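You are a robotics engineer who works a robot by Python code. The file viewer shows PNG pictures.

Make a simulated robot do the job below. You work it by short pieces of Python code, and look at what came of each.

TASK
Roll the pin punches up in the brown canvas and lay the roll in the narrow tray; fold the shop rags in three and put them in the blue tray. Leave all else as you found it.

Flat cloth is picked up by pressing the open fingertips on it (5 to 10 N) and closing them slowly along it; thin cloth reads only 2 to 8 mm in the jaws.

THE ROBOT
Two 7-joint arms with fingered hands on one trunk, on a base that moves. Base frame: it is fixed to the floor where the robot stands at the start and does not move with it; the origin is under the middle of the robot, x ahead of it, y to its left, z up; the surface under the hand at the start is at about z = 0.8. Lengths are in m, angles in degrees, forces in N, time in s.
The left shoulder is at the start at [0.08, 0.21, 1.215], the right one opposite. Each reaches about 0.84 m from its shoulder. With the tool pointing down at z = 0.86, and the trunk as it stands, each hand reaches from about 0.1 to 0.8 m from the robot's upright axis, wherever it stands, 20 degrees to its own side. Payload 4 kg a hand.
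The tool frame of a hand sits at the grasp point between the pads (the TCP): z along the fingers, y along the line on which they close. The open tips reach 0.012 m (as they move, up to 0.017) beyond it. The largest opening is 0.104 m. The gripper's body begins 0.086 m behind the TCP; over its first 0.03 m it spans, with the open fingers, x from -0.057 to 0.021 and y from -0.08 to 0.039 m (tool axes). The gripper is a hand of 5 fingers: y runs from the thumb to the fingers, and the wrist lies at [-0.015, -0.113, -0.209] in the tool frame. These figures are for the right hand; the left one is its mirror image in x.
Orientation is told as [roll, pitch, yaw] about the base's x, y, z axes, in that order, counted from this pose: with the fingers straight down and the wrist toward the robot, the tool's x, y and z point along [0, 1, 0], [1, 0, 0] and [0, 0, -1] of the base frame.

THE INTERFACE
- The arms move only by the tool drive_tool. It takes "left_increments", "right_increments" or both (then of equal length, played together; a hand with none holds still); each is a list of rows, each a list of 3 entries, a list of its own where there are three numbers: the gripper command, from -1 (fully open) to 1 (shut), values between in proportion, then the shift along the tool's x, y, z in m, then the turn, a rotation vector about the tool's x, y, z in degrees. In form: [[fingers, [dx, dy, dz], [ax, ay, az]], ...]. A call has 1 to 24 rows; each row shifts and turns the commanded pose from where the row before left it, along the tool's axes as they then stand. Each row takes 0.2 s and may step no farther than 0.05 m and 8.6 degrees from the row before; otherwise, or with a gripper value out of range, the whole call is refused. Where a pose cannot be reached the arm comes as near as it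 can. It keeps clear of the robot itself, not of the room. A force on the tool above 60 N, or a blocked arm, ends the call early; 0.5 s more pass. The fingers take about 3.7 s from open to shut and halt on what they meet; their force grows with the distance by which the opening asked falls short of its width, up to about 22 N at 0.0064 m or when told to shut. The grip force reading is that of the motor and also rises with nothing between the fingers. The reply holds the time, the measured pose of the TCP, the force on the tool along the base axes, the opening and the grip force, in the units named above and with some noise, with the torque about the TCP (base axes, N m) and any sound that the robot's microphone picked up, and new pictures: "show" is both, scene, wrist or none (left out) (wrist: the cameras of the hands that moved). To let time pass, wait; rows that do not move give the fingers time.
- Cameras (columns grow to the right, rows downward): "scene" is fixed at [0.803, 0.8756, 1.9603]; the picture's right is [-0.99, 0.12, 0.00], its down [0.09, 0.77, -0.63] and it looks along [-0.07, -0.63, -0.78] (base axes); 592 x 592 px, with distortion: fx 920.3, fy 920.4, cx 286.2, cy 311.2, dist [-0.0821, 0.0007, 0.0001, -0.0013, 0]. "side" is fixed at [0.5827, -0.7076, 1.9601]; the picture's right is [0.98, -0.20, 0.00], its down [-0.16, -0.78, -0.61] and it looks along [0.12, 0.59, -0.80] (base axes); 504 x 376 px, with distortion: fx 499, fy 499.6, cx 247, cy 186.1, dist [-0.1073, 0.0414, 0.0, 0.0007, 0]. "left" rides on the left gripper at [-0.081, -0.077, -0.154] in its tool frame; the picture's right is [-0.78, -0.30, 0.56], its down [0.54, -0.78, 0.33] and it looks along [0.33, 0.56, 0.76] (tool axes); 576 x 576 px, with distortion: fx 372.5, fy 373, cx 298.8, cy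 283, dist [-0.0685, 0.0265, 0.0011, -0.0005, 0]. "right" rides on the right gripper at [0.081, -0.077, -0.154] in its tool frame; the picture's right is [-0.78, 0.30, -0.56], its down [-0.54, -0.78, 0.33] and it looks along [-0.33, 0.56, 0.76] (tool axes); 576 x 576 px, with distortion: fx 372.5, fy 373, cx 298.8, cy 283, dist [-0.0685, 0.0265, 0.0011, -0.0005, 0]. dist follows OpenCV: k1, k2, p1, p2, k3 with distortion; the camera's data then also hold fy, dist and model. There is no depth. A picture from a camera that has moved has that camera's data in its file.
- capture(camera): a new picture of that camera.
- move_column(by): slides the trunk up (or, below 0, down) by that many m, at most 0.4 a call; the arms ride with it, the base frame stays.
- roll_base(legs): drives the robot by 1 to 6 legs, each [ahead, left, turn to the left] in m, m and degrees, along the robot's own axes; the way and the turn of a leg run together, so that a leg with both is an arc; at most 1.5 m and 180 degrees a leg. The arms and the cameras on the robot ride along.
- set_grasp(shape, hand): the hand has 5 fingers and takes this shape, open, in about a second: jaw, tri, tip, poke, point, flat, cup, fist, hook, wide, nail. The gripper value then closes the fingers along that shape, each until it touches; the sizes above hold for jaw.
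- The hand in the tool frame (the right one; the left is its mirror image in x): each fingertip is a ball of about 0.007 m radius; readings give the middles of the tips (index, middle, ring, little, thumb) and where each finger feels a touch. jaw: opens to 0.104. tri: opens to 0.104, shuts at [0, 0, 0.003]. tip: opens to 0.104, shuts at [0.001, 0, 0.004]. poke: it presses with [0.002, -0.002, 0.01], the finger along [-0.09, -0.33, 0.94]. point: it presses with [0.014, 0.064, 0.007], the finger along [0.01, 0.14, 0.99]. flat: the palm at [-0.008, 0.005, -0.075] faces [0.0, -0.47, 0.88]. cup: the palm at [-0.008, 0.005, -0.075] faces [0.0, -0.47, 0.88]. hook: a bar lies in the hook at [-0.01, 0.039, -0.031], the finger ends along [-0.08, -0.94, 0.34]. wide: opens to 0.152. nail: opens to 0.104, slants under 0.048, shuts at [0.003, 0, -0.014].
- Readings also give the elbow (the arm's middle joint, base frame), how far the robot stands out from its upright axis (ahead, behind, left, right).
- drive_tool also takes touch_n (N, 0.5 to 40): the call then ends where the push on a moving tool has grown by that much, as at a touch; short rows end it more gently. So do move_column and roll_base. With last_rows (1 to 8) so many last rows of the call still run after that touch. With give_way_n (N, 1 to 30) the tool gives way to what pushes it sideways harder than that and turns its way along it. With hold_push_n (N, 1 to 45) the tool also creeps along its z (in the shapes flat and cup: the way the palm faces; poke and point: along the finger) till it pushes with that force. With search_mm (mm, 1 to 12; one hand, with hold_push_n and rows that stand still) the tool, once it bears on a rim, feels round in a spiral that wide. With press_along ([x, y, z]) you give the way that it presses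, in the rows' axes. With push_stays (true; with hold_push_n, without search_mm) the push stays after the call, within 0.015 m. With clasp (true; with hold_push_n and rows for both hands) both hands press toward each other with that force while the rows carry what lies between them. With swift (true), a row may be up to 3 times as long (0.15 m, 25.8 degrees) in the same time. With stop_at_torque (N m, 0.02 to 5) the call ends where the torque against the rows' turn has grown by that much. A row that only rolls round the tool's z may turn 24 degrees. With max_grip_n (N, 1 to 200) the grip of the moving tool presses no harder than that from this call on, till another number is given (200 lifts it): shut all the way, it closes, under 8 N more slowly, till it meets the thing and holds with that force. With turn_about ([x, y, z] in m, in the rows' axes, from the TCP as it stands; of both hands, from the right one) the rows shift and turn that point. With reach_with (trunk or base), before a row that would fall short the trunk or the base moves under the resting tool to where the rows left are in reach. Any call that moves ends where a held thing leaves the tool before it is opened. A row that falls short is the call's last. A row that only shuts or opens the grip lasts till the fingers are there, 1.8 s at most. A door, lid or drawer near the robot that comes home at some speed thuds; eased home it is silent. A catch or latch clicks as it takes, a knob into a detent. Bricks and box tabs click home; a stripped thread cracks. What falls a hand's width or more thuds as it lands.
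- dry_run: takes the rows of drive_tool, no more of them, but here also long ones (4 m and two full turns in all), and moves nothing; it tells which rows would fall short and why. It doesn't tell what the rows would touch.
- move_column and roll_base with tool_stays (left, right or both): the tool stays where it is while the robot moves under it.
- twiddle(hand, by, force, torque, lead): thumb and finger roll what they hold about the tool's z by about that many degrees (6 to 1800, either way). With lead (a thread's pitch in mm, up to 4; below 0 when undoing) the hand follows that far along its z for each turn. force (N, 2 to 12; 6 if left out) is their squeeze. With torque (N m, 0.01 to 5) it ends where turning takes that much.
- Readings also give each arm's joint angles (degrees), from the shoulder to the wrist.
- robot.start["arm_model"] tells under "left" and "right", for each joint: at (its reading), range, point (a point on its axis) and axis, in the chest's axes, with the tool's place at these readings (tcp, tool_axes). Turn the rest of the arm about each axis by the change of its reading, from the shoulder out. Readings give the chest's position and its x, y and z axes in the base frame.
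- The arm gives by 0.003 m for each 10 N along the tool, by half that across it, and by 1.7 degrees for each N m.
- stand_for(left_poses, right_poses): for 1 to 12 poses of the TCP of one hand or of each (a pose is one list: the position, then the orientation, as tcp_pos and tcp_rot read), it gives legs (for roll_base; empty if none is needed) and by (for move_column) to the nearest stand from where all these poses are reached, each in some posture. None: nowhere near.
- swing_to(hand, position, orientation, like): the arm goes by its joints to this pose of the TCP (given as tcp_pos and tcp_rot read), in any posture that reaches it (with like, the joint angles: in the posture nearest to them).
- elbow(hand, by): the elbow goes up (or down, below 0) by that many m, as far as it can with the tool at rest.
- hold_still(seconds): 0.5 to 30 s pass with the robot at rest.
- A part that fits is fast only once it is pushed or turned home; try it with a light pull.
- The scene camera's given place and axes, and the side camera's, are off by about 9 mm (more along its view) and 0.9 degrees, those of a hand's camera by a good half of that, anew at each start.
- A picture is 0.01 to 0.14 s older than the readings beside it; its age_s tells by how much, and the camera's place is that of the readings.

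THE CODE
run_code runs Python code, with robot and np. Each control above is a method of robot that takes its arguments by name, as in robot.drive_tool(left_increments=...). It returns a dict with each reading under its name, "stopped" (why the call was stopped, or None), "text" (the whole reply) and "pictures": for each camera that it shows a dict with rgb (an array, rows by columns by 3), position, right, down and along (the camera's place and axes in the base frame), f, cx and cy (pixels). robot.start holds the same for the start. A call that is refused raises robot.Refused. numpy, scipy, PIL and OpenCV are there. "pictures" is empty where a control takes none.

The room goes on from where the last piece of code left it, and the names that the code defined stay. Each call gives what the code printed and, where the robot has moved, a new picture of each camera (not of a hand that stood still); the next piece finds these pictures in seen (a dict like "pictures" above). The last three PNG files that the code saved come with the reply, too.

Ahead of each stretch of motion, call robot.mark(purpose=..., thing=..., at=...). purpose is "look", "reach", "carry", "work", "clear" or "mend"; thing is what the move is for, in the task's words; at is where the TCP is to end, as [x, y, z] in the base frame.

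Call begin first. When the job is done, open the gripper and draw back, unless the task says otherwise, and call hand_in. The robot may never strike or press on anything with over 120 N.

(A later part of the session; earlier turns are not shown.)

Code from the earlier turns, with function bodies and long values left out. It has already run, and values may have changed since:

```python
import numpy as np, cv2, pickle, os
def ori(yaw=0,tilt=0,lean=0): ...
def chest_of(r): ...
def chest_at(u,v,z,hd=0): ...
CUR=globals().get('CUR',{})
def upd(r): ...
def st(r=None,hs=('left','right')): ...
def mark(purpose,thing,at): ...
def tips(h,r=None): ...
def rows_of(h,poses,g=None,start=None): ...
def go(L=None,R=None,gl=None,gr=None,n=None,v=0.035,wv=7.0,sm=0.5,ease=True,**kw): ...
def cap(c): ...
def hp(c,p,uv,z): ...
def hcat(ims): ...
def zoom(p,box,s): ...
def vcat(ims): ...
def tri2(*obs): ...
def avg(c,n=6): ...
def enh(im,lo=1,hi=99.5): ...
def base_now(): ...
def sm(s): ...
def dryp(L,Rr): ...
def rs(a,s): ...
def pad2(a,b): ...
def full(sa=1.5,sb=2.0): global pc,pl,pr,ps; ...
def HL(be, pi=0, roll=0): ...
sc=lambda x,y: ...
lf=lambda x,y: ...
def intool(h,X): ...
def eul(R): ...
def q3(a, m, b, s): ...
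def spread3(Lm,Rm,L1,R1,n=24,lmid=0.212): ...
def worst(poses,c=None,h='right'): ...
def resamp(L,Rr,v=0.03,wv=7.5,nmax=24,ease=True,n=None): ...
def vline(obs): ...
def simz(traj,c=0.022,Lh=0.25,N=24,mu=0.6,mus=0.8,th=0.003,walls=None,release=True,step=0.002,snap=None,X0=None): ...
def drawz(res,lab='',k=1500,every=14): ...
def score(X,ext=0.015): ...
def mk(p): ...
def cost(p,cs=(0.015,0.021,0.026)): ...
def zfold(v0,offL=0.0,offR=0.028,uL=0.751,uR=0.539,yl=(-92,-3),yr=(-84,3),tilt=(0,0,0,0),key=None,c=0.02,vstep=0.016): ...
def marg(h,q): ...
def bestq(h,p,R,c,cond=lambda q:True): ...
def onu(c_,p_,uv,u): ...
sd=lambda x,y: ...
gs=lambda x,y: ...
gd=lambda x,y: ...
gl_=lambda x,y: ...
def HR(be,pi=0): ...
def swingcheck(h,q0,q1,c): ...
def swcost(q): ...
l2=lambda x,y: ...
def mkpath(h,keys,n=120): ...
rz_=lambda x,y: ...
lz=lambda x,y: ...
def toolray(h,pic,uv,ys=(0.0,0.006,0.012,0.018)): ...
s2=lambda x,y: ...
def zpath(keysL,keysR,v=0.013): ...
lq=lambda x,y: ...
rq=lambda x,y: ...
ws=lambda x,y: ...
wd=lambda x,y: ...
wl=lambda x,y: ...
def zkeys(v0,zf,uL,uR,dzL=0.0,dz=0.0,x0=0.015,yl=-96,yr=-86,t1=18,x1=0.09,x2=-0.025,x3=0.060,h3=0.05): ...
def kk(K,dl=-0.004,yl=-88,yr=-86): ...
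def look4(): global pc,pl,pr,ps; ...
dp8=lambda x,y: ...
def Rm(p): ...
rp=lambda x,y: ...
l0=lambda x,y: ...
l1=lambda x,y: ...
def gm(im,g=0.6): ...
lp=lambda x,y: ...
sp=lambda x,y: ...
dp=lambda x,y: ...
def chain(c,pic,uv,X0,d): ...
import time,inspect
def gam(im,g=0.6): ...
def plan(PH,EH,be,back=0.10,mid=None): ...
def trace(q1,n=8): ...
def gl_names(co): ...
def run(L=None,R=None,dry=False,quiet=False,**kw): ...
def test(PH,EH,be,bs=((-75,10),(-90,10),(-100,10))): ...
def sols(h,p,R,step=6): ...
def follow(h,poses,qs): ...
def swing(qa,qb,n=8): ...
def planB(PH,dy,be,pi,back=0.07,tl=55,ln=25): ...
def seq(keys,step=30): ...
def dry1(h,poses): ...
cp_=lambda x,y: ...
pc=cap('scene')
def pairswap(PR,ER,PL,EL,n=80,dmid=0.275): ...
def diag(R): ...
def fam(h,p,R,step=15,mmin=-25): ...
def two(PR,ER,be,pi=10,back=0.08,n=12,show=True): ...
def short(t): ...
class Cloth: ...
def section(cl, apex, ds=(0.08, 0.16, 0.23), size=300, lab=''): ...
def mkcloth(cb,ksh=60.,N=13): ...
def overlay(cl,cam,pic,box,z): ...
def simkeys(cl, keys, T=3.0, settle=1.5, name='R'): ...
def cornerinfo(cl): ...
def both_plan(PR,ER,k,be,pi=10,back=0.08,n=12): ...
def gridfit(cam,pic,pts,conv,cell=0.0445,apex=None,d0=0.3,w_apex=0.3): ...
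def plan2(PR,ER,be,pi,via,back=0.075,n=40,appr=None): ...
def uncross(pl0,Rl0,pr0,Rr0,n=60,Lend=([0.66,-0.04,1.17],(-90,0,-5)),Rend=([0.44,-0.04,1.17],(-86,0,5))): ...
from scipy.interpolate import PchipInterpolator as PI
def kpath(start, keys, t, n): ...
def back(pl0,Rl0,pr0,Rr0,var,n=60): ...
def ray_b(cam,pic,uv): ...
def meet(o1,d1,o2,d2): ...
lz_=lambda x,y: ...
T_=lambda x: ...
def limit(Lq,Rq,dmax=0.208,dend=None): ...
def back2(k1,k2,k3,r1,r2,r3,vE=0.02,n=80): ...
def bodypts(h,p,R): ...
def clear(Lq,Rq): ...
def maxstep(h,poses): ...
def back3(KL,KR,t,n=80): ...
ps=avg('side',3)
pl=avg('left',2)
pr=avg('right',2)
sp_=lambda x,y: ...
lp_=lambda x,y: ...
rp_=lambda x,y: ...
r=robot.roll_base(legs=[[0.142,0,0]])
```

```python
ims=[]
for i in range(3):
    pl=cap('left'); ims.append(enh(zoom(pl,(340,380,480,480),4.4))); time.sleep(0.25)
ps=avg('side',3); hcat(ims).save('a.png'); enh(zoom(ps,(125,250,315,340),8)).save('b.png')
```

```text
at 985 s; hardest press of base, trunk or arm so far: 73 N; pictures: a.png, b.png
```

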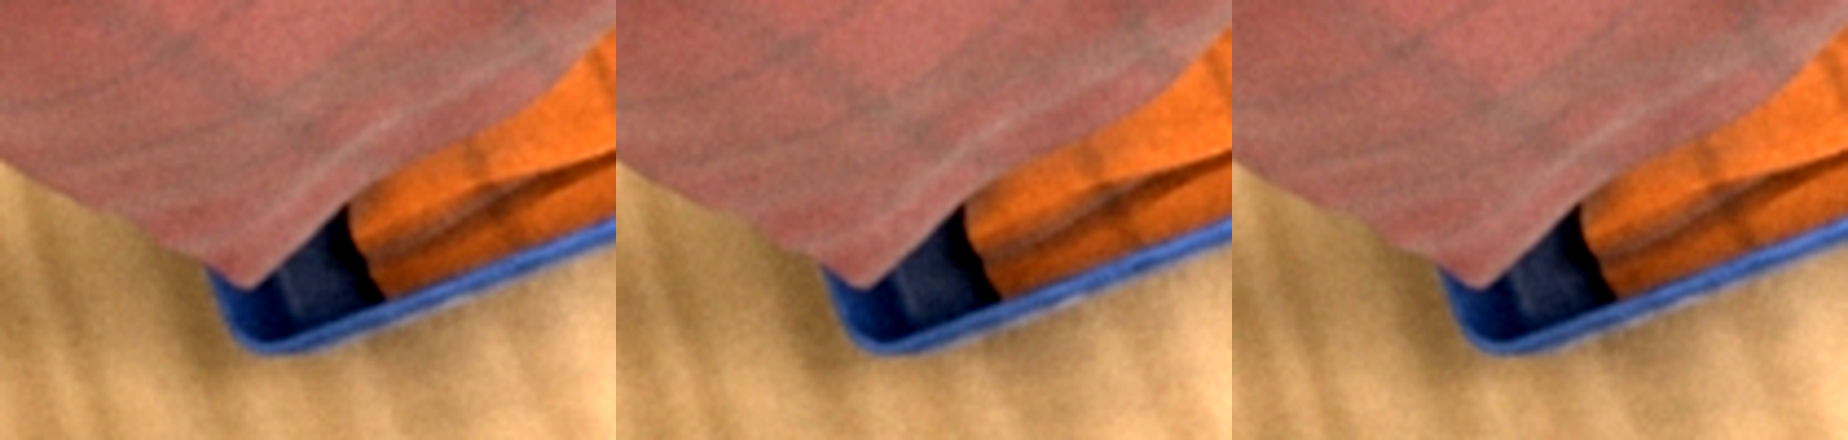

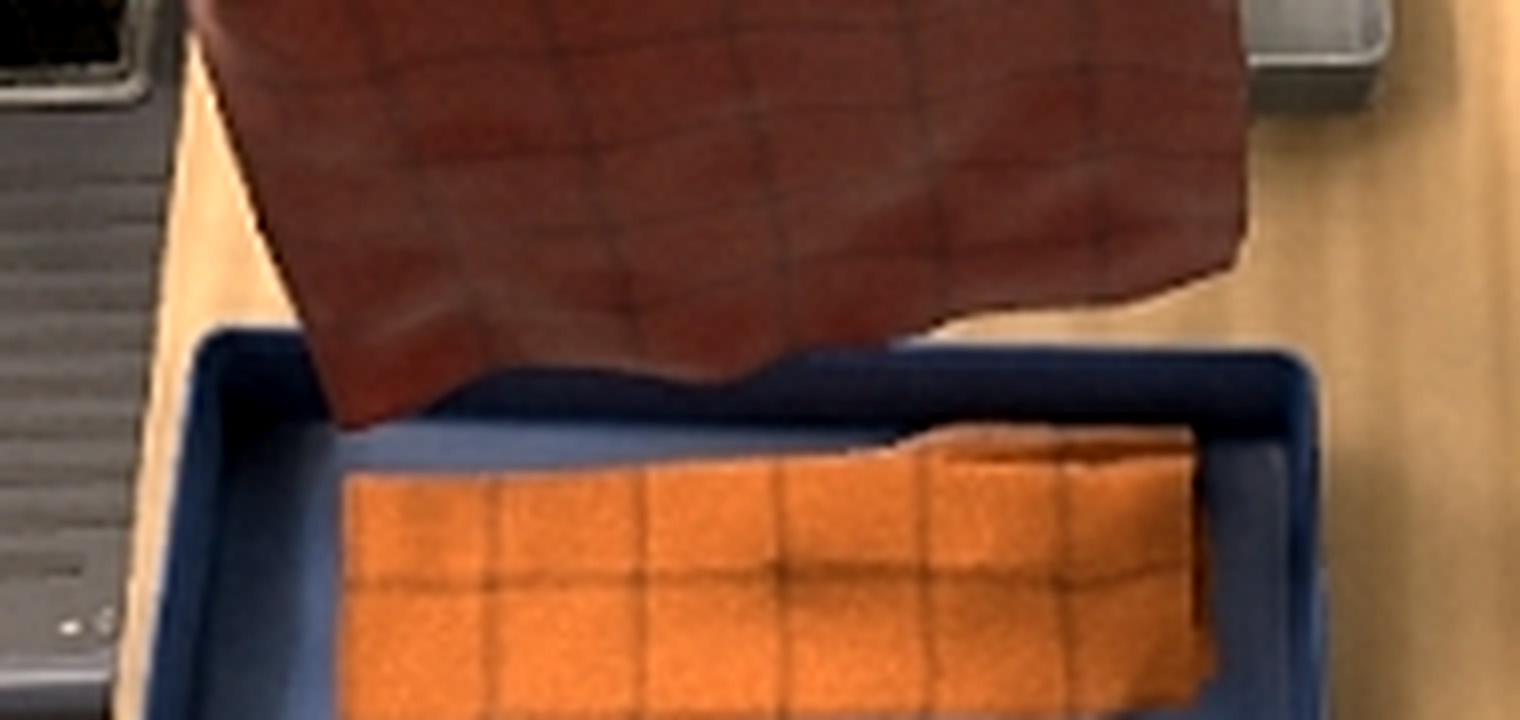

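```python
sp_=lambda x,y:(125+x/8,250+y/8); lp_=lambda x,y:(340+(x-1232)/4.4,380+y/4.4)
X,e=tri2(('side',ps,sp_(1235,266)),('left',pl,lp_(1480,291))); print('left corner',X.round(3),e)
print('rim',[hp('left',pl,lp_(*a),0.858).round(3).tolist() for a in ((1440,275),(1490,345),(1600,310),(1830,228))])
print('rim side',[hp('side',ps,sp_(*a),0.858).round(3).tolist() for a in ((220,335),(900,348),(1280,358),(1312,420))])
print('edge',[hp('side',ps,sp_(*a),0.928).round(3).tolist() for a in ((345,430),(520,366),(720,382),(800,352),(960,318),(1110,303),(1235,266))])
print('orange',[hp('side',ps,sp_(*a),0.812).round(3).tolist() for a in ((345,480),(780,460),(1190,455))])
```

```text
left corner [ 0.793 -0.095  0.928] [0.0005, 0.0005]
rim [[0.82, -0.111, 0.858], [0.814, -0.09, 0.858], [0.783, -0.088, 0.858], [0.72, -0.084, 0.858]]
rim side [[0.489, -0.077, 0.858], [0.696, -0.086, 0.858], [0.81, -0.092, 0.858], [0.818, -0.113, 0.858]]
edge [[0.54, -0.14, 0.928], [0.588, -0.122, 0.928], [0.645, -0.128, 0.928], [0.668, -0.119, 0.928], [0.713, -0.11, 0.928], [0.756, -0.106, 0.928], [0.792, -0.096, 0.928]]
orange [[0.523, -0.105, 0.812], [0.657, -0.101, 0.812], [0.784, -0.103, 0.812]]
at 985 s; hardest press of base, trunk or arm so far: 73 N; pictures: none, as the robot has not moved
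```

```python
uL,uR=0.752,0.5325
mark('carry','red shop rag',[uL,-0.138,1.09])
r=go(L=[([uL,-0.138,1.176],ori(-94,0,-5))],R=[([uR,-0.114,1.176],ori(-92,0,5))],n=4); assert r['stopped'] is None
r=robot.move_column(by=-0.085); upd(r); st(); assert r['stopped'] is None
print(chest_of(CUR)[0].round(3)); time.sleep(0.8); look4()
```

```text
t 985.8 stopped None
  left p [ 0.752  -0.137   1.1762] lean,tilt,yaw [ -5.1  -0.  -93.7] F [0.1 2.5 0.4] w 0.0 gf 16.6 q [-89. -62. 122.  87.  76. -84. -20.] el [0.71 0.23 1.24]
  right p [ 0.5329 -0.1132  1.1761] lean,tilt,yaw [  5.   -0.1 -91.9] F [ 1.7 -1.9  1.9] w 0.0 gf 15.7 q [ -88.   70.   50.   57.  107.   80. -132.] el [0.31 0.21 1.27]
  > stops so far: 4
t 987.6 stopped None
  left p [ 0.7515 -0.1371  1.0923] lean,tilt,yaw [ -5.   -0.  -93.7] F [ 0.8  2.6 -0.6] w 0.0 gf 16.0 q [-89. -62. 122.  87.  76. -84. -20.] el [0.71 0.23 1.16]
  right p [ 0.5327 -0.1126  1.0919] lean,tilt,yaw [  5.   -0.  -91.9] F [ 1.6 -1.8 -0.1] w 0.0 gf 16.1 q [ -88.   70.   50.   57.  107.   80. -132.] el [0.31 0.21 1.19]
  > stops so far: 4
[0.242 0.276 1.306]
at 988 s; hardest press of base, trunk or arm so far: 73 N; pictures: scene, right, left, side, a.png, b.png, c.png
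```

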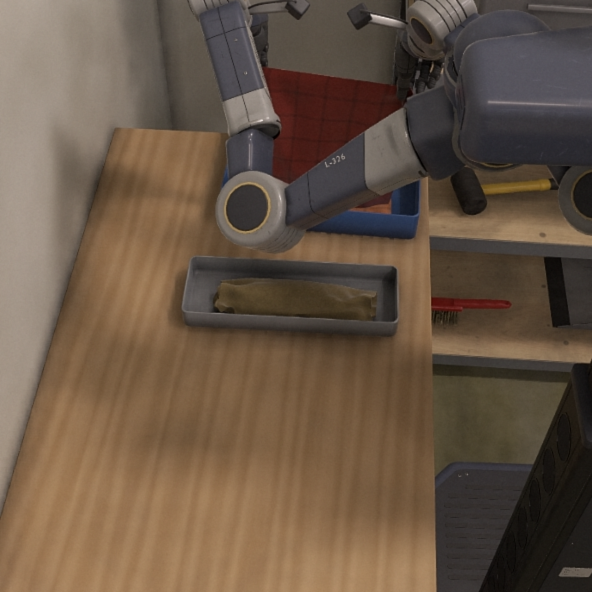

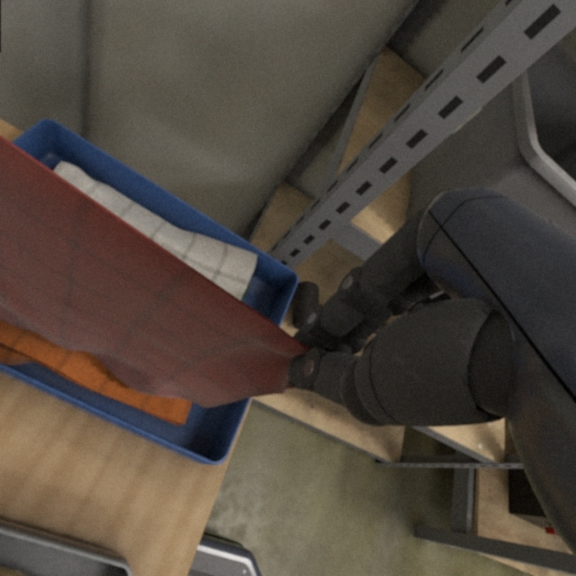

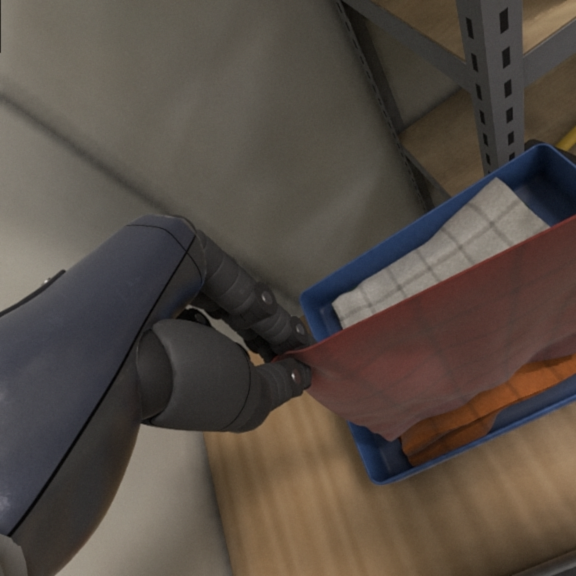

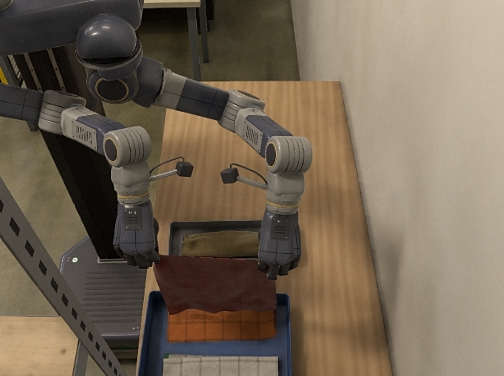

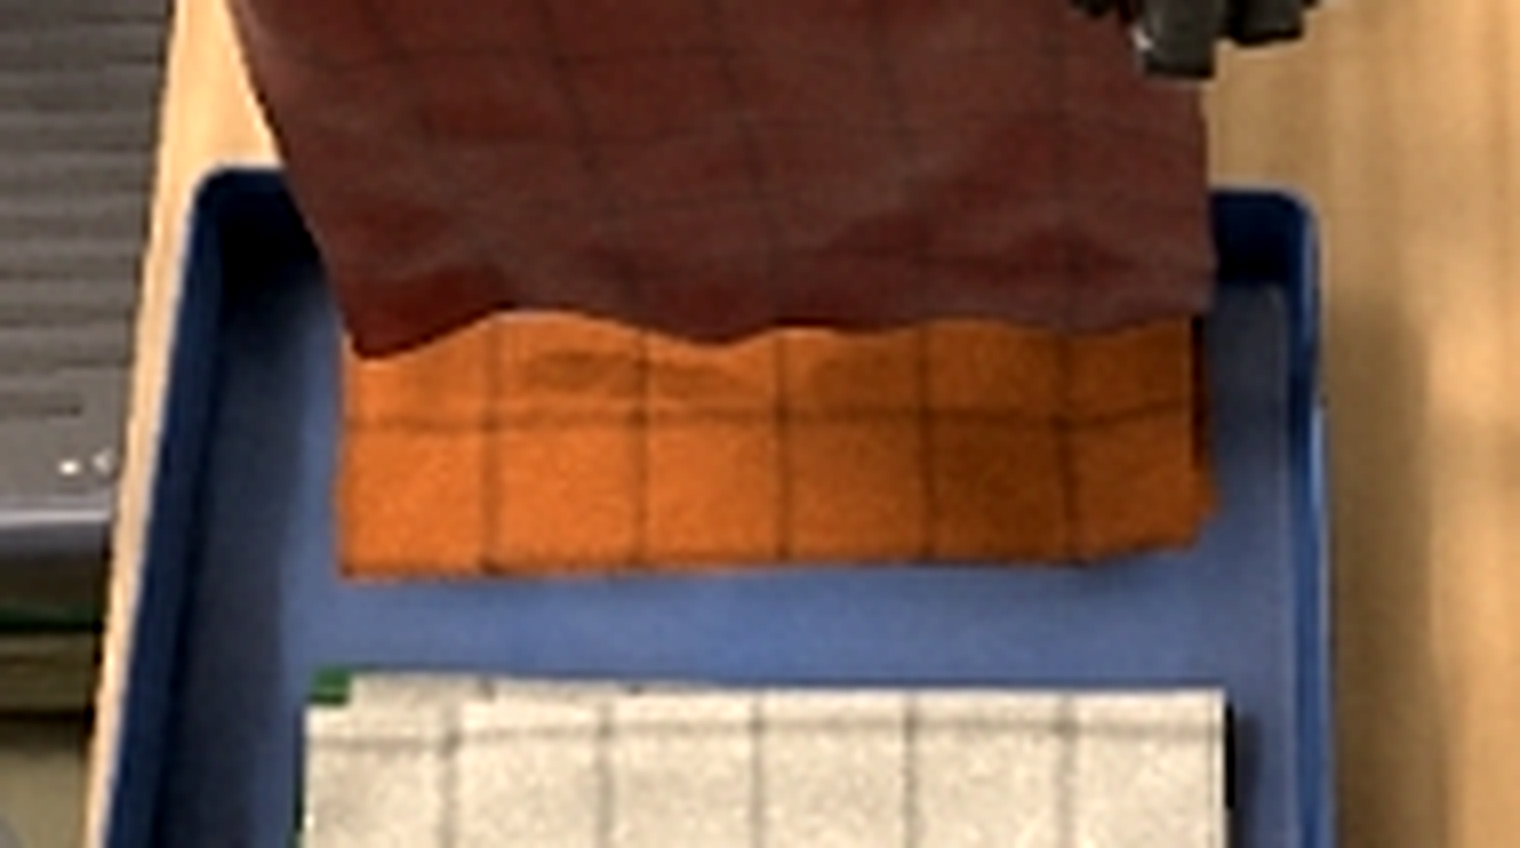

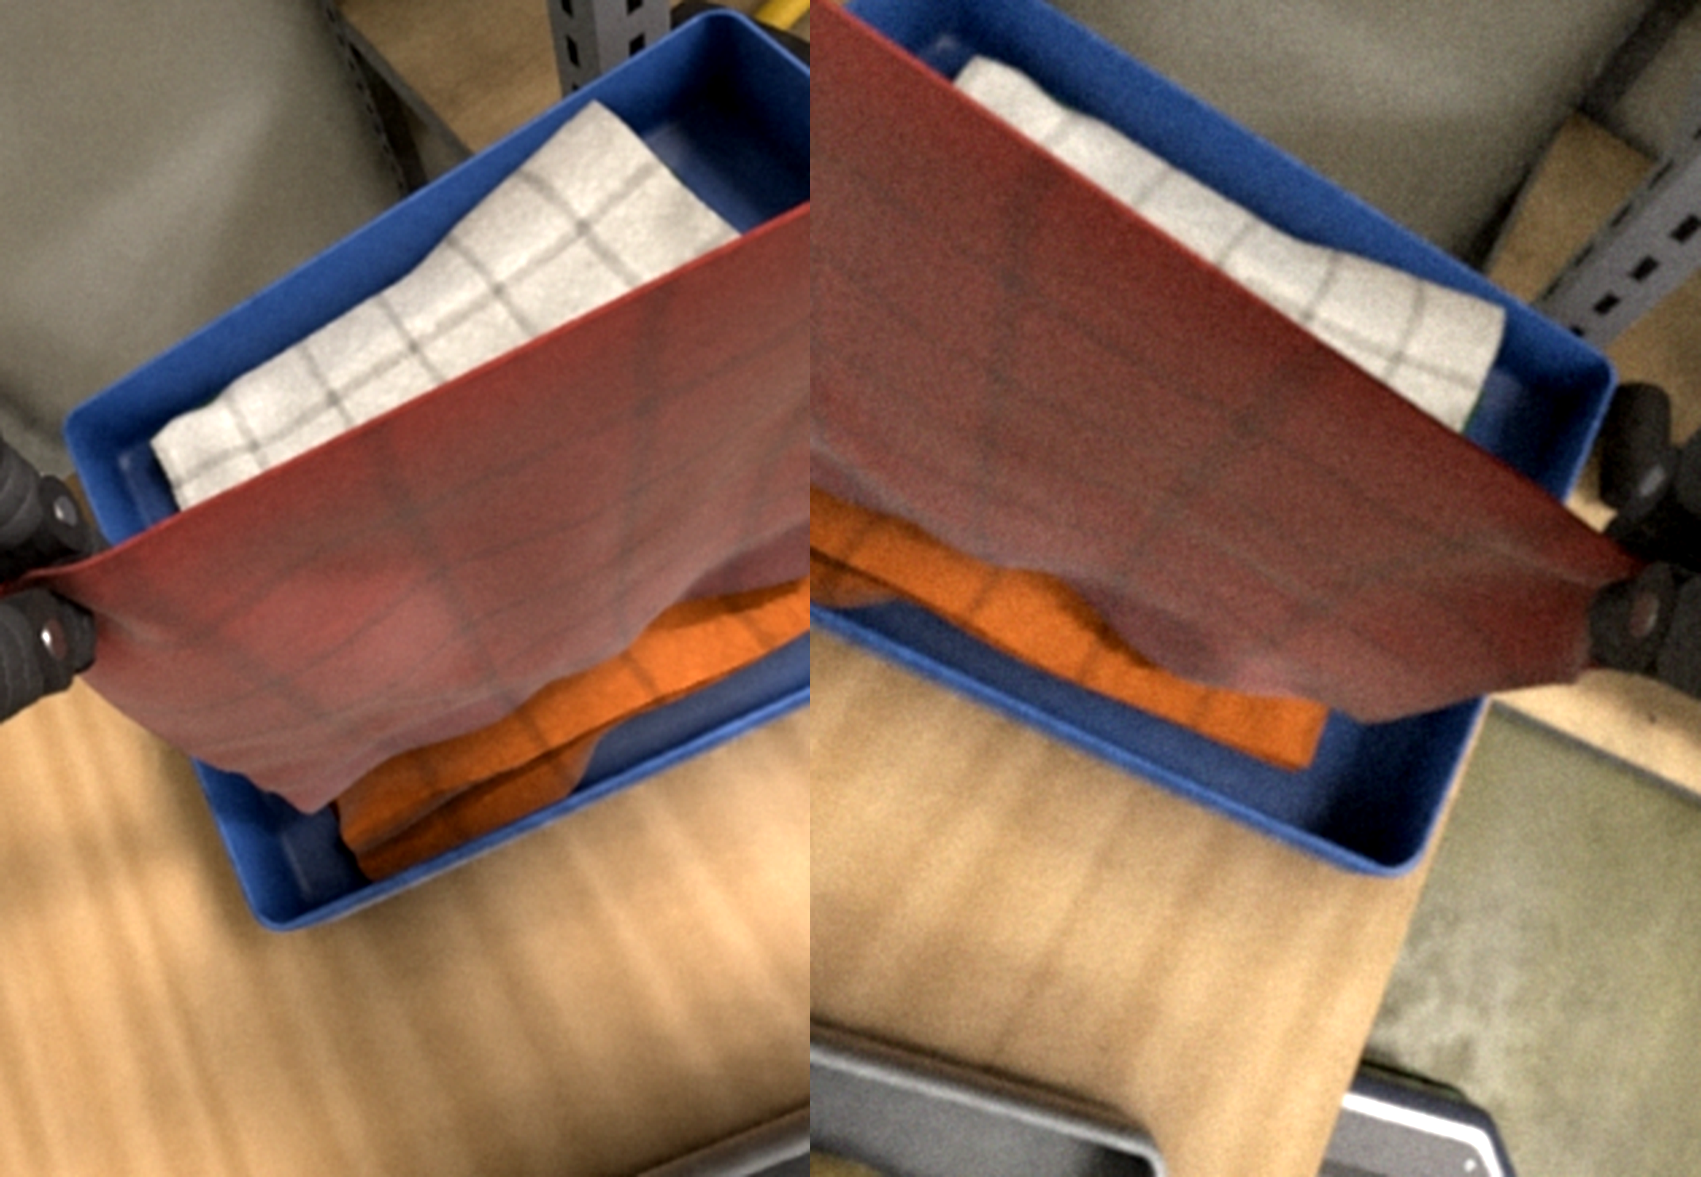

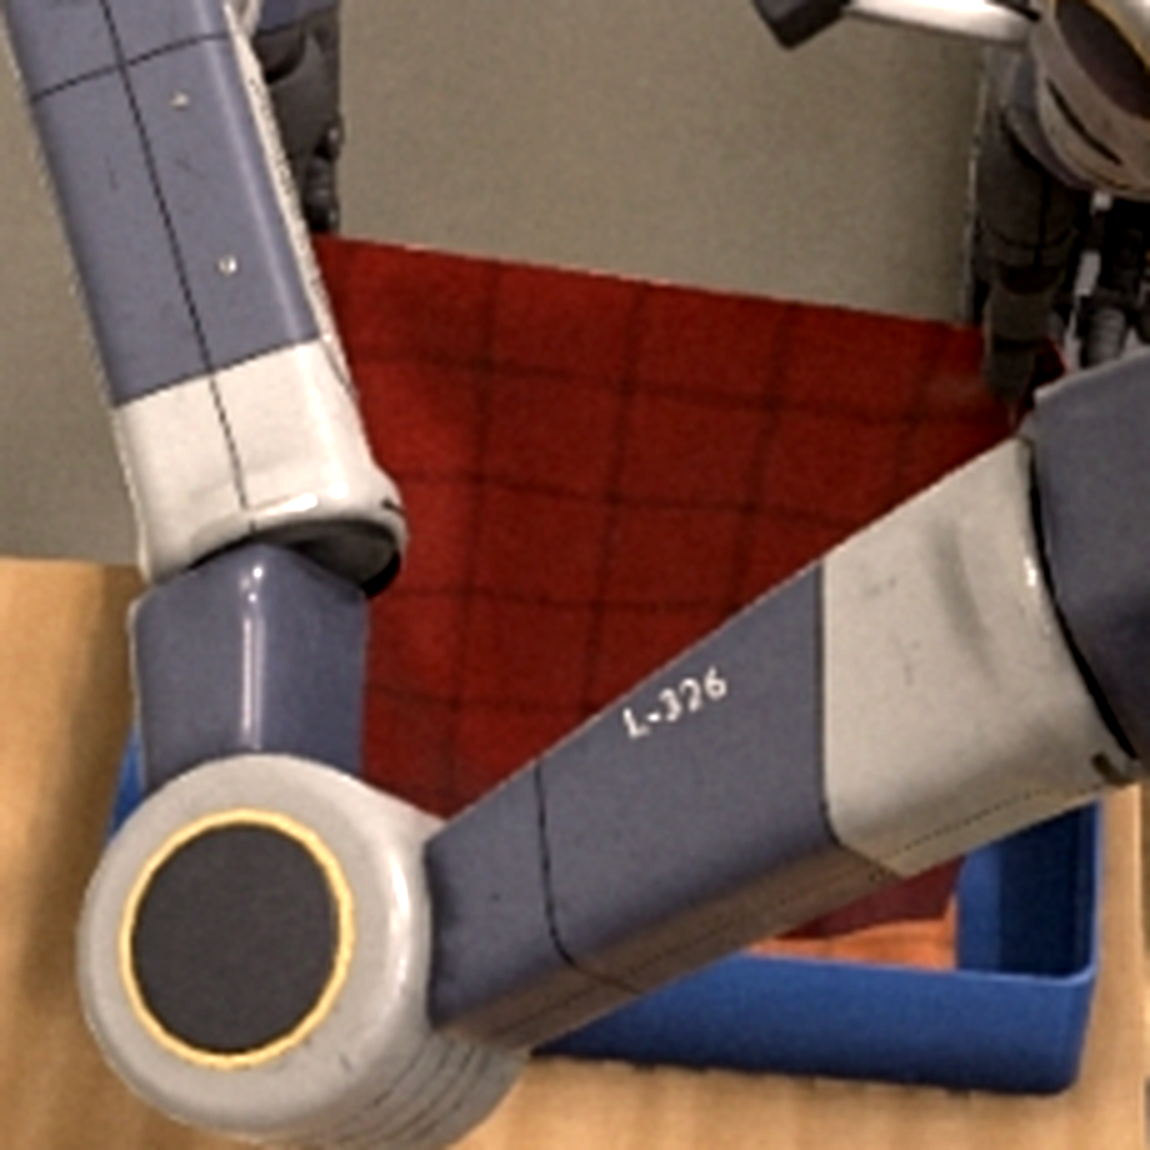

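```python
v0,zf=-0.115,0.812
def kk2(K):
    # (x,h,tilt,skew 0..1)
    return [([uL,v0-x-0.012*s,zf+h+0.001],(-88-6*s,t,-5)) for x,h,t,s in K],[([uR,v0-x+0.012*s,zf+h],(-86-6*s,t,5)) for x,h,t,s in K]
K_A=[(-0.007,0.266,0,1),(0.000,0.253,0,1),(0.018,0.246,1,0.9),(0.050,0.237,8,0.55),(0.087,0.217,17,0.15)]
K_B=[(0.089,0.172,18,0),(-0.025,0.08,0,0),(0.054,0.048,5,0)]
L_,R_=zpath(*kk2(K_A),v=0.011); KLb,KRb=kk2(K_B)
t=dryp(L_+[(np.array(p),ori(*e)) for p,e in KLb],R_+[(np.array(p),ori(*e)) for p,e in KRb]); print(t,worst(R_).min().round(3)); assert t=='OK'
mark('work','red shop rag',L_[-1][0])
r=run(rows_of('left',L_),rows_of('right',R_)); assert r['stopped'] is None
look4()
```

```text
rows 14 load 0.99
OK -0.063
t 991.1 stopped None
  left p [ 0.7521 -0.2042  1.0292] lean,tilt,yaw [ -4.9  17.1 -89.1] F [ 0.9  2.  -0.5] w 0.0 gf 16.0 q [-90. -47. 121.  84.  70. -61. -29.] el [0.66 0.22 1.09]
  right p [ 0.532  -0.2006  1.0287] lean,tilt,yaw [  5.2  17.  -87.1] F [0.1 0.  3.3] w 0.0 gf 15.8 q [ -81.   58.   46.   52.  104.   58. -125.] el [0.28 0.18 1.14]
  > stops so far: 4
at 991 s; hardest press of base, trunk or arm so far: 73 N; pictures: scene, right, left, side, a.png, b.png, c.png
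```

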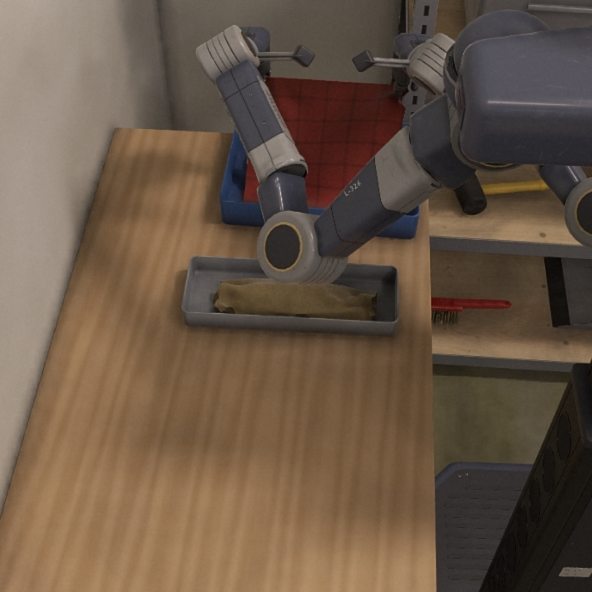

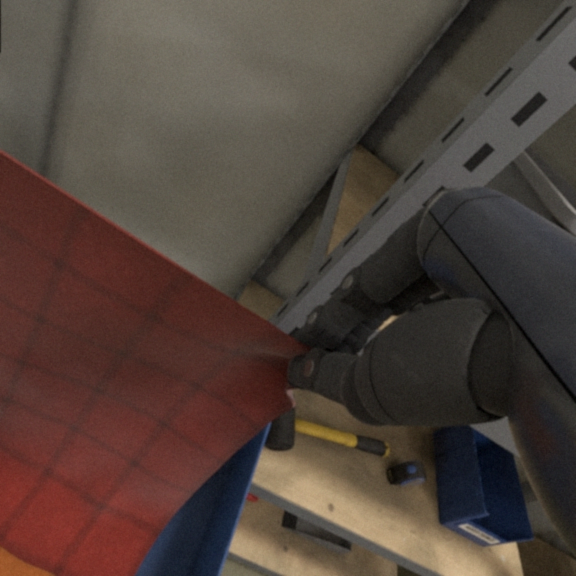

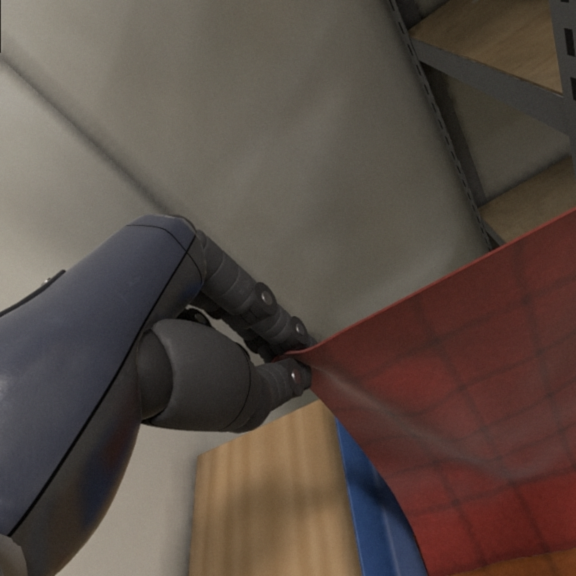

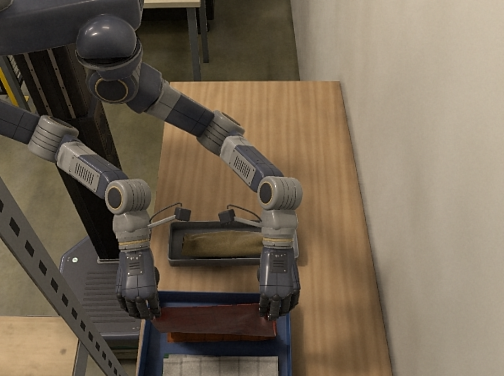

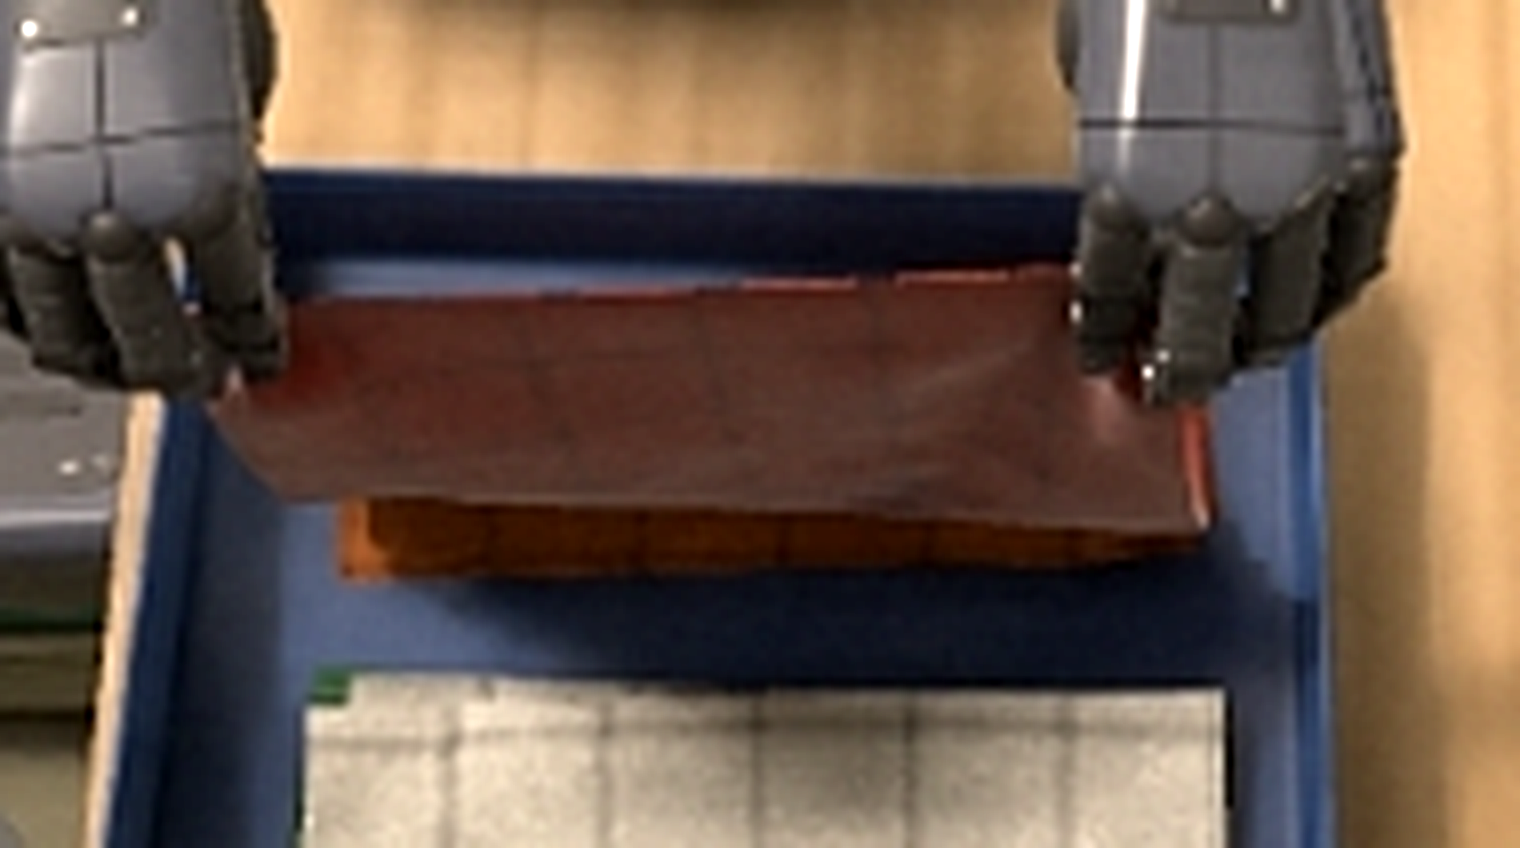

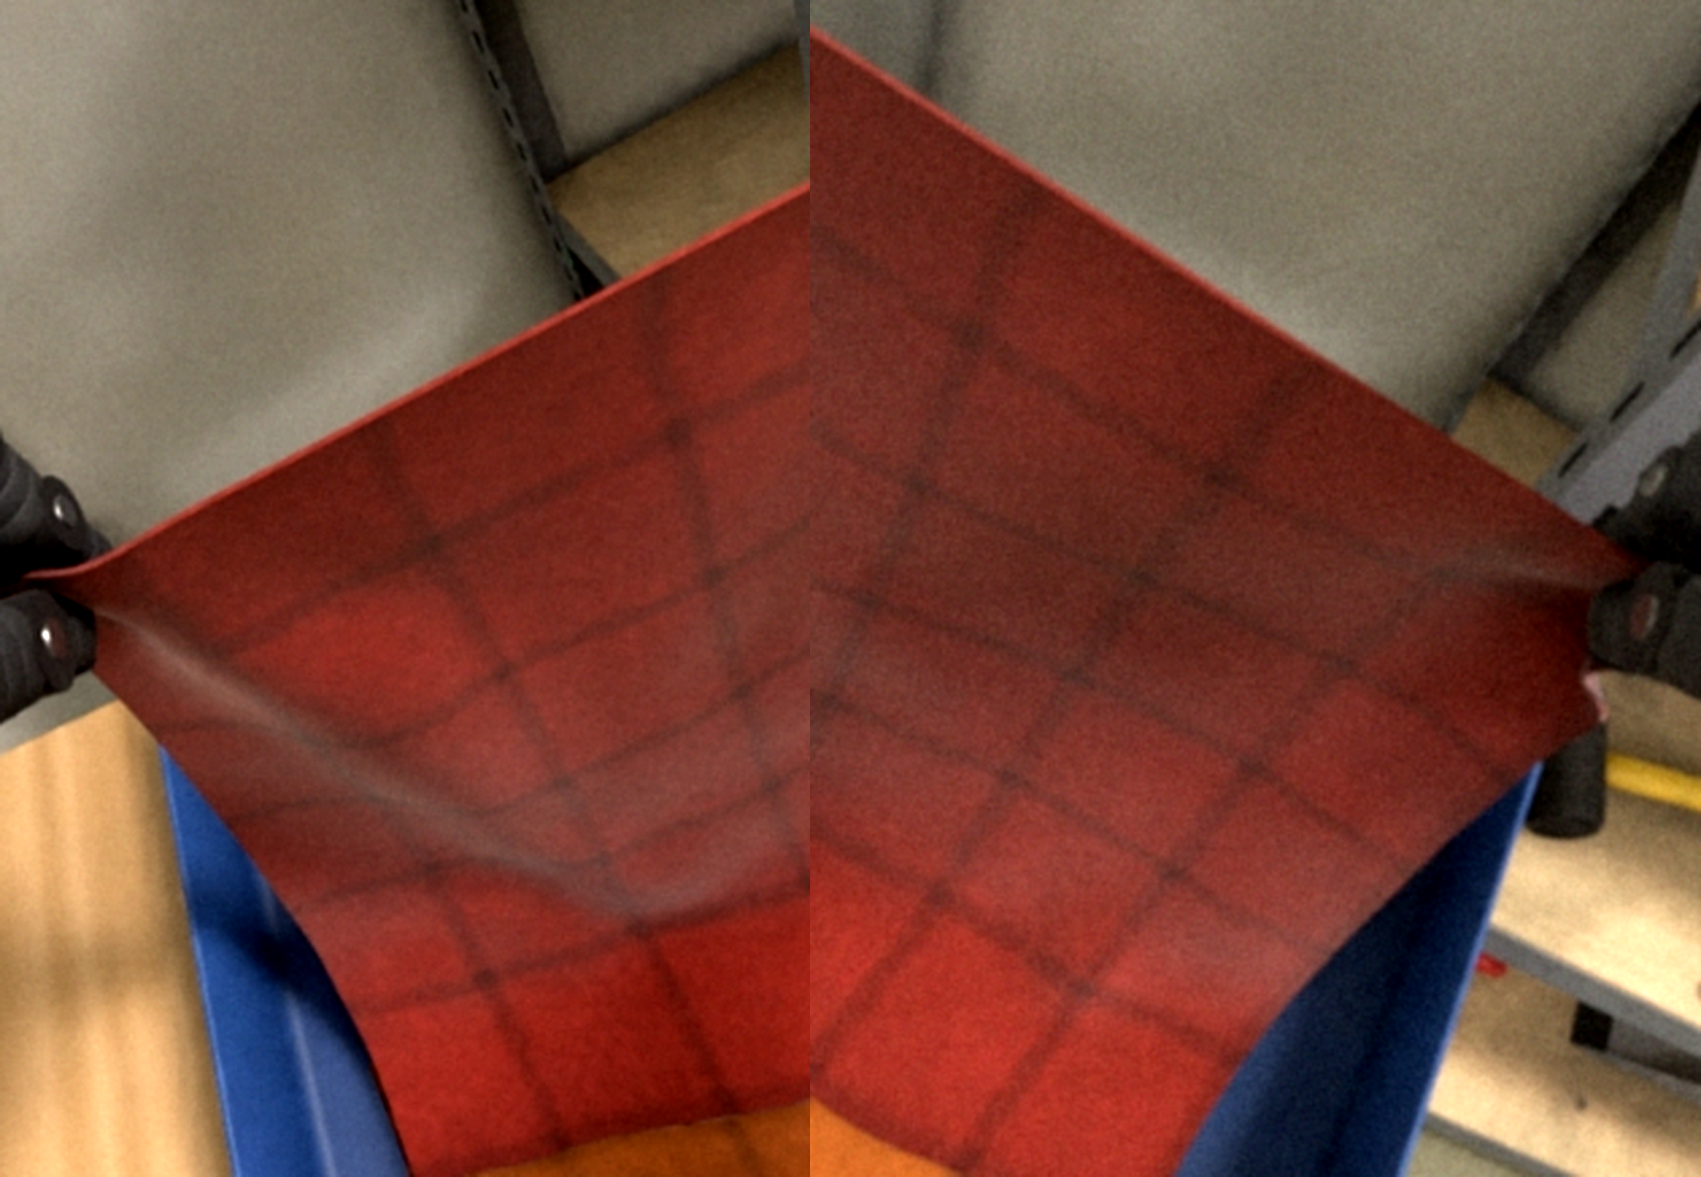

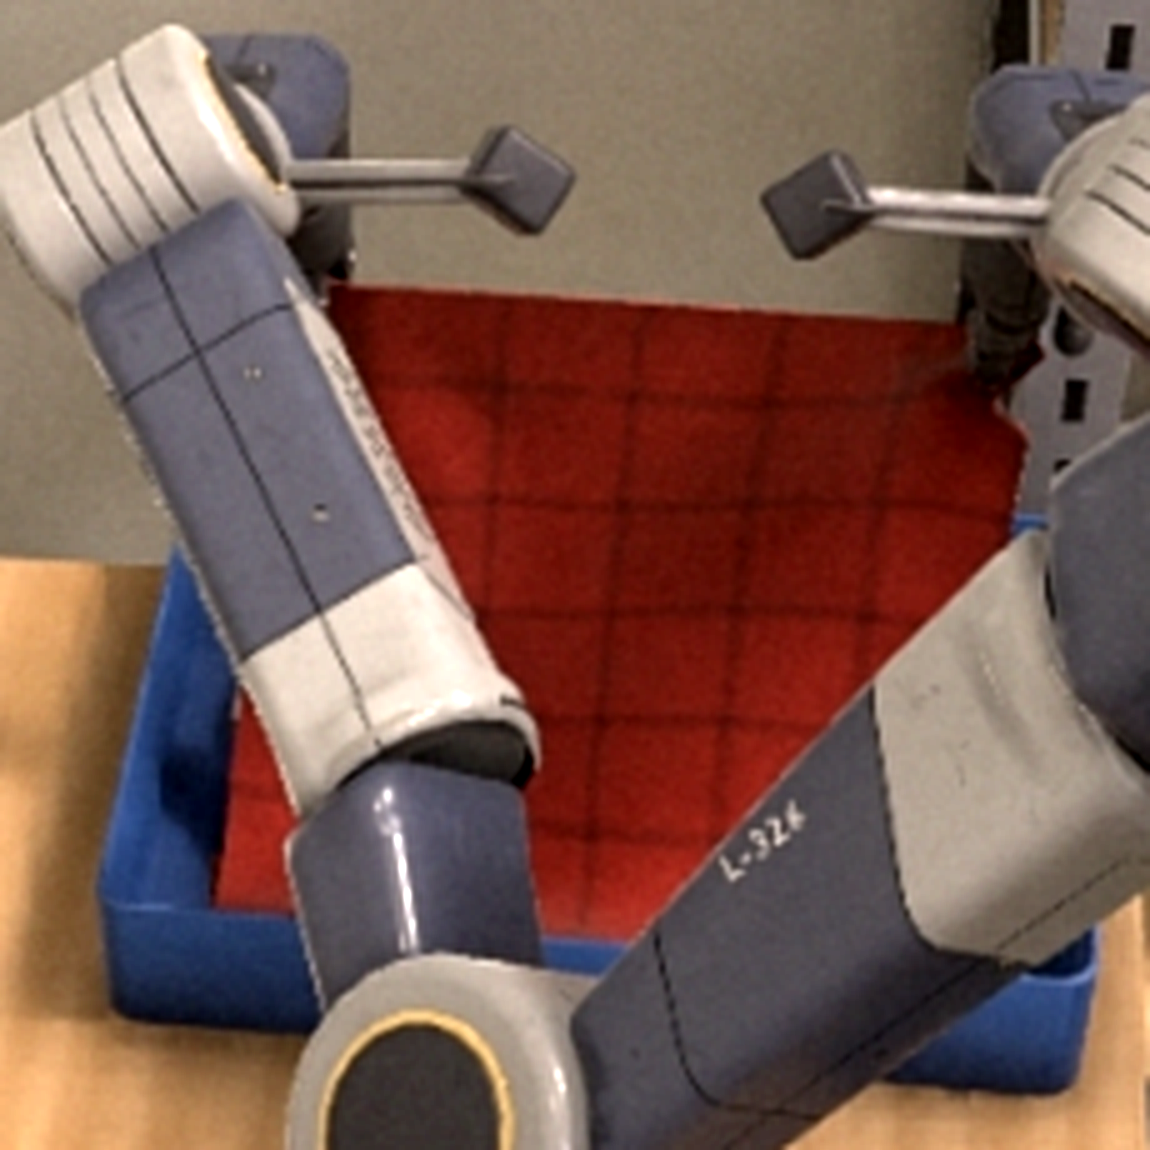

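```python
lp_=lambda x,y:(276+x/2.7,140+y/2.7); rp_=lambda x,y:((x-810)/2.7,140+y/2.7)
for z in (0.812,0.82):
    print(z,'L edge',[hp('left',pl,lp_(*a),z).round(3).tolist() for a in ((415,1176),(565,1137),(730,1112),(805,1100))])
    print(z,'R edge',[hp('right',pr,rp_(*a),z).round(3).tolist() for a in ((815,1100),(970,1172))])
cp_=lambda x,y:(200+x/5,20+y/5)
print('row5',tri2(('left',pl,lp_(805,880)),('scene',pc,cp_(593,838))), tri2(('right',pr,rp_(810,825)),('scene',pc,cp_(593,838))))
print('row4',tri2(('right',pr,rp_(825,700)),('scene',pc,cp_(600,718))),tri2(('right',pr,rp_(1010,778)),('scene',pc,cp_(730,725))))
print([ (n,np.shape(v)) for n,v in (('simz',0),)]); import inspect; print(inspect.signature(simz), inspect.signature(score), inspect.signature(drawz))
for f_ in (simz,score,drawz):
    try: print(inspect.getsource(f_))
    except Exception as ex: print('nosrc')
```

```text
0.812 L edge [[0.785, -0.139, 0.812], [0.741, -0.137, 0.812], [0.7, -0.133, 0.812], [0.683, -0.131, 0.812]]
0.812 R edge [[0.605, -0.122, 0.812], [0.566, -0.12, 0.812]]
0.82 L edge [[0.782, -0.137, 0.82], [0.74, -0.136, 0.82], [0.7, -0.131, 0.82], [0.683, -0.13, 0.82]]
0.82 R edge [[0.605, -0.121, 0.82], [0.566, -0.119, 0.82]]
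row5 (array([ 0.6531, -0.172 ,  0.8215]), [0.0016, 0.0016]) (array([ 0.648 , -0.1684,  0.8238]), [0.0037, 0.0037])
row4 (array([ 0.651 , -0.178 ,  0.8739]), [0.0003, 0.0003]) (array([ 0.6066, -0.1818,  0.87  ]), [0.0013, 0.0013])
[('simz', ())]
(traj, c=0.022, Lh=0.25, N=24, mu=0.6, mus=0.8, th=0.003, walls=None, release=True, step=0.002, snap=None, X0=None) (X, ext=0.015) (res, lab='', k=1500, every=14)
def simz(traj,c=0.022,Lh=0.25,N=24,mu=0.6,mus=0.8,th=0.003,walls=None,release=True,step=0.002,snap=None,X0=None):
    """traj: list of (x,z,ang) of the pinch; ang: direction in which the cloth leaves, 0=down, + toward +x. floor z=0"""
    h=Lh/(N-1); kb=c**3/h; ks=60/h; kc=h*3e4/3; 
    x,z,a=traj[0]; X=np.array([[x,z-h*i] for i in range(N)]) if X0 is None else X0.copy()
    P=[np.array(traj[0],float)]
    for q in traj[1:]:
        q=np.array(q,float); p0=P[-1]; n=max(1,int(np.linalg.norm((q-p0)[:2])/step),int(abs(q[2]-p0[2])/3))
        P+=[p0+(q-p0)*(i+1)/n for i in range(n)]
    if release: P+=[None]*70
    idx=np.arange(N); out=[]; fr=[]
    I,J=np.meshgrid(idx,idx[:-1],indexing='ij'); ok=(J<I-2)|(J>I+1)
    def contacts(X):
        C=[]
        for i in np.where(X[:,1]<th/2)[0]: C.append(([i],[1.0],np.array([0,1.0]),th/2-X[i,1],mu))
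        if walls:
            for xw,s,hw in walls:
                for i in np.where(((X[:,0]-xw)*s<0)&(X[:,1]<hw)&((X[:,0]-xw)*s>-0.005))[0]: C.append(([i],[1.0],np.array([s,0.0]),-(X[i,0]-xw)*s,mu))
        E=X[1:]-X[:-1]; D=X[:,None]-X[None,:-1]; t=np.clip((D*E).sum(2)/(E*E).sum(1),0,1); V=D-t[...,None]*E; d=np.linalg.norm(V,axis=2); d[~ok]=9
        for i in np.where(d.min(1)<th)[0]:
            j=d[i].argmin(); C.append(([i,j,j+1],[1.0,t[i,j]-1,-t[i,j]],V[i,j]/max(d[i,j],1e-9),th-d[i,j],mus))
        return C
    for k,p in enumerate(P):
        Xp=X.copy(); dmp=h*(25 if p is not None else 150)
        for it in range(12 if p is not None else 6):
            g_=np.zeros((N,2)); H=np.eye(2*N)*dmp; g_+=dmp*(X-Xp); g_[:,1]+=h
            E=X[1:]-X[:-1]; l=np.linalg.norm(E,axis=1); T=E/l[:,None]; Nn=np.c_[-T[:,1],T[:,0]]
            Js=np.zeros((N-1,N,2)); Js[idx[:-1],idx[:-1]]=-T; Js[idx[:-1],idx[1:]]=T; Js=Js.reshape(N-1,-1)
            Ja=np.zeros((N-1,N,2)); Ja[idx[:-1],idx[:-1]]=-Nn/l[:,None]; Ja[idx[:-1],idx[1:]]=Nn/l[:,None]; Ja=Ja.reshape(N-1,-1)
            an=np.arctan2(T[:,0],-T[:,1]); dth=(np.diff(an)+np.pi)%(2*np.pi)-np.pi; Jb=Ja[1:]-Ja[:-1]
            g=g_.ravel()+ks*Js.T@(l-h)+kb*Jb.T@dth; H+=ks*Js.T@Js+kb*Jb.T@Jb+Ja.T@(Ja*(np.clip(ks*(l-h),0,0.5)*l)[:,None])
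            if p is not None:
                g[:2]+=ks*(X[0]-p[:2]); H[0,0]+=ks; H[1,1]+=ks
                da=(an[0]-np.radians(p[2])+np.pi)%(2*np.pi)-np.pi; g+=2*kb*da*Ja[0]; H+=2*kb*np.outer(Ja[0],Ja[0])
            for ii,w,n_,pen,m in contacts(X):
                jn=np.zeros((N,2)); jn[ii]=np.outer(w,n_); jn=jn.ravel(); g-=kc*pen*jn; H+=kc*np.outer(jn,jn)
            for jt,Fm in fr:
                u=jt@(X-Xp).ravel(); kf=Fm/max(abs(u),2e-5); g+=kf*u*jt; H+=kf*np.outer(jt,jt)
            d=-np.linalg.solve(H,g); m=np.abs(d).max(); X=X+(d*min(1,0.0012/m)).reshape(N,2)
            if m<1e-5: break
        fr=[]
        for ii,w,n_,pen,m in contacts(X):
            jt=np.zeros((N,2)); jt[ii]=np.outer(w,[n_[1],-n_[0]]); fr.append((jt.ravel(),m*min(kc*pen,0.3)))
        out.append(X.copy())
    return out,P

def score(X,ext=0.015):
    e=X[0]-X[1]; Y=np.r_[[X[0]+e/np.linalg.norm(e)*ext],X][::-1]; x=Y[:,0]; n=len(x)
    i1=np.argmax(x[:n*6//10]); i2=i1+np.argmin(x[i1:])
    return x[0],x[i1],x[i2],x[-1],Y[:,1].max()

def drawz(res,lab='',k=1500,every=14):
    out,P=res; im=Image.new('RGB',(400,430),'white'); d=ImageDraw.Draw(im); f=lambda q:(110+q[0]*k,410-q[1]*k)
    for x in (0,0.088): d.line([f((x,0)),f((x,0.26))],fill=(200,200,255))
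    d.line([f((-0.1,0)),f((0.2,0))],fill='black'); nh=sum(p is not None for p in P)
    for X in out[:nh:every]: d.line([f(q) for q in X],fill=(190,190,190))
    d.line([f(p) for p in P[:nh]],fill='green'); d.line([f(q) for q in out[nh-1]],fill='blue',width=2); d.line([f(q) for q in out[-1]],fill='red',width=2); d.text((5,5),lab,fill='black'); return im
at 991 s; hardest press of base, trunk or arm so far: 73 N; pictures: none, as the robot has not moved
```

```python
sp_=lambda x,y:(125+x/8,270+y/8)
print('white near edge',[hp('side',ps,sp_(*a),0.818).round(3).tolist() for a in ((352,675),(760,686),(1225,690))])
def dense(K,n=60):
    K=np.array(K,float); d=np.r_[0,np.cumsum(np.linalg.norm(np.diff(K[:,:2],axis=0),axis=1))]; return [tuple(x) for x in PI(d,K)(np.linspace(0,d[-1],n))]
A_=[k[:3] for k in K_A]; ims=[]
for c_ in (0.017,0.021):
    ra=simz(dense(A_,30),c=c_,Lh=0.252,release=False); XA=ra[0][-1]; print('c',c_,'edge x',XA[-1].round(3),'row5',XA[-5].round(3),'row4',XA[-9].round(3))
    # shift so that the model's edge matches the measured one
    for dx in (0.0,0.008,0.014):
        X0=XA.copy(); X0[:,0]+=(0.012-XA[-1,0])*np.linspace(0,1,len(XA))
        Bk=[A_[-1],(0.089+dx,0.172,18),(-0.025+dx,0.08,0),(0.054+dx,0.048,5)]
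        if dx: Bk.insert(1,(0.087+dx,0.203,18))
        rb=simz(dense(Bk,50),c=c_,Lh=0.252,X0=X0); print('   dx',dx,np.round(score(rb[0][-1]),3)); ims.append(drawz(rb,f'{c_} {dx}'))
vcat([hcat(ims[:3]),hcat(ims[3:])]).save('a.png')
```

```text
white near edge [[0.533, -0.219, 0.818], [0.652, -0.224, 0.818], [0.787, -0.229, 0.818]]
c 0.017 edge x [-0.001  0.001] row5 [0.039 0.016] row4 [0.058 0.055]
   dx 0.0 [ 0.014  0.091 -0.004  0.073  0.016]
   dx 0.008 [0.014 0.096 0.007 0.084 0.018]
   dx 0.014 [0.014 0.1   0.012 0.089 0.018]
c 0.021 edge x [-0.003  0.001] row5 [0.037 0.017] row4 [0.057 0.055]
   dx 0.0 [ 0.013  0.088 -0.009  0.063  0.021]
   dx 0.008 [0.013 0.091 0.006 0.084 0.024]
   dx 0.014 [0.014 0.095 0.011 0.09  0.024]
at 991 s; hardest press of base, trunk or arm so far: 73 N; pictures: a.png
```

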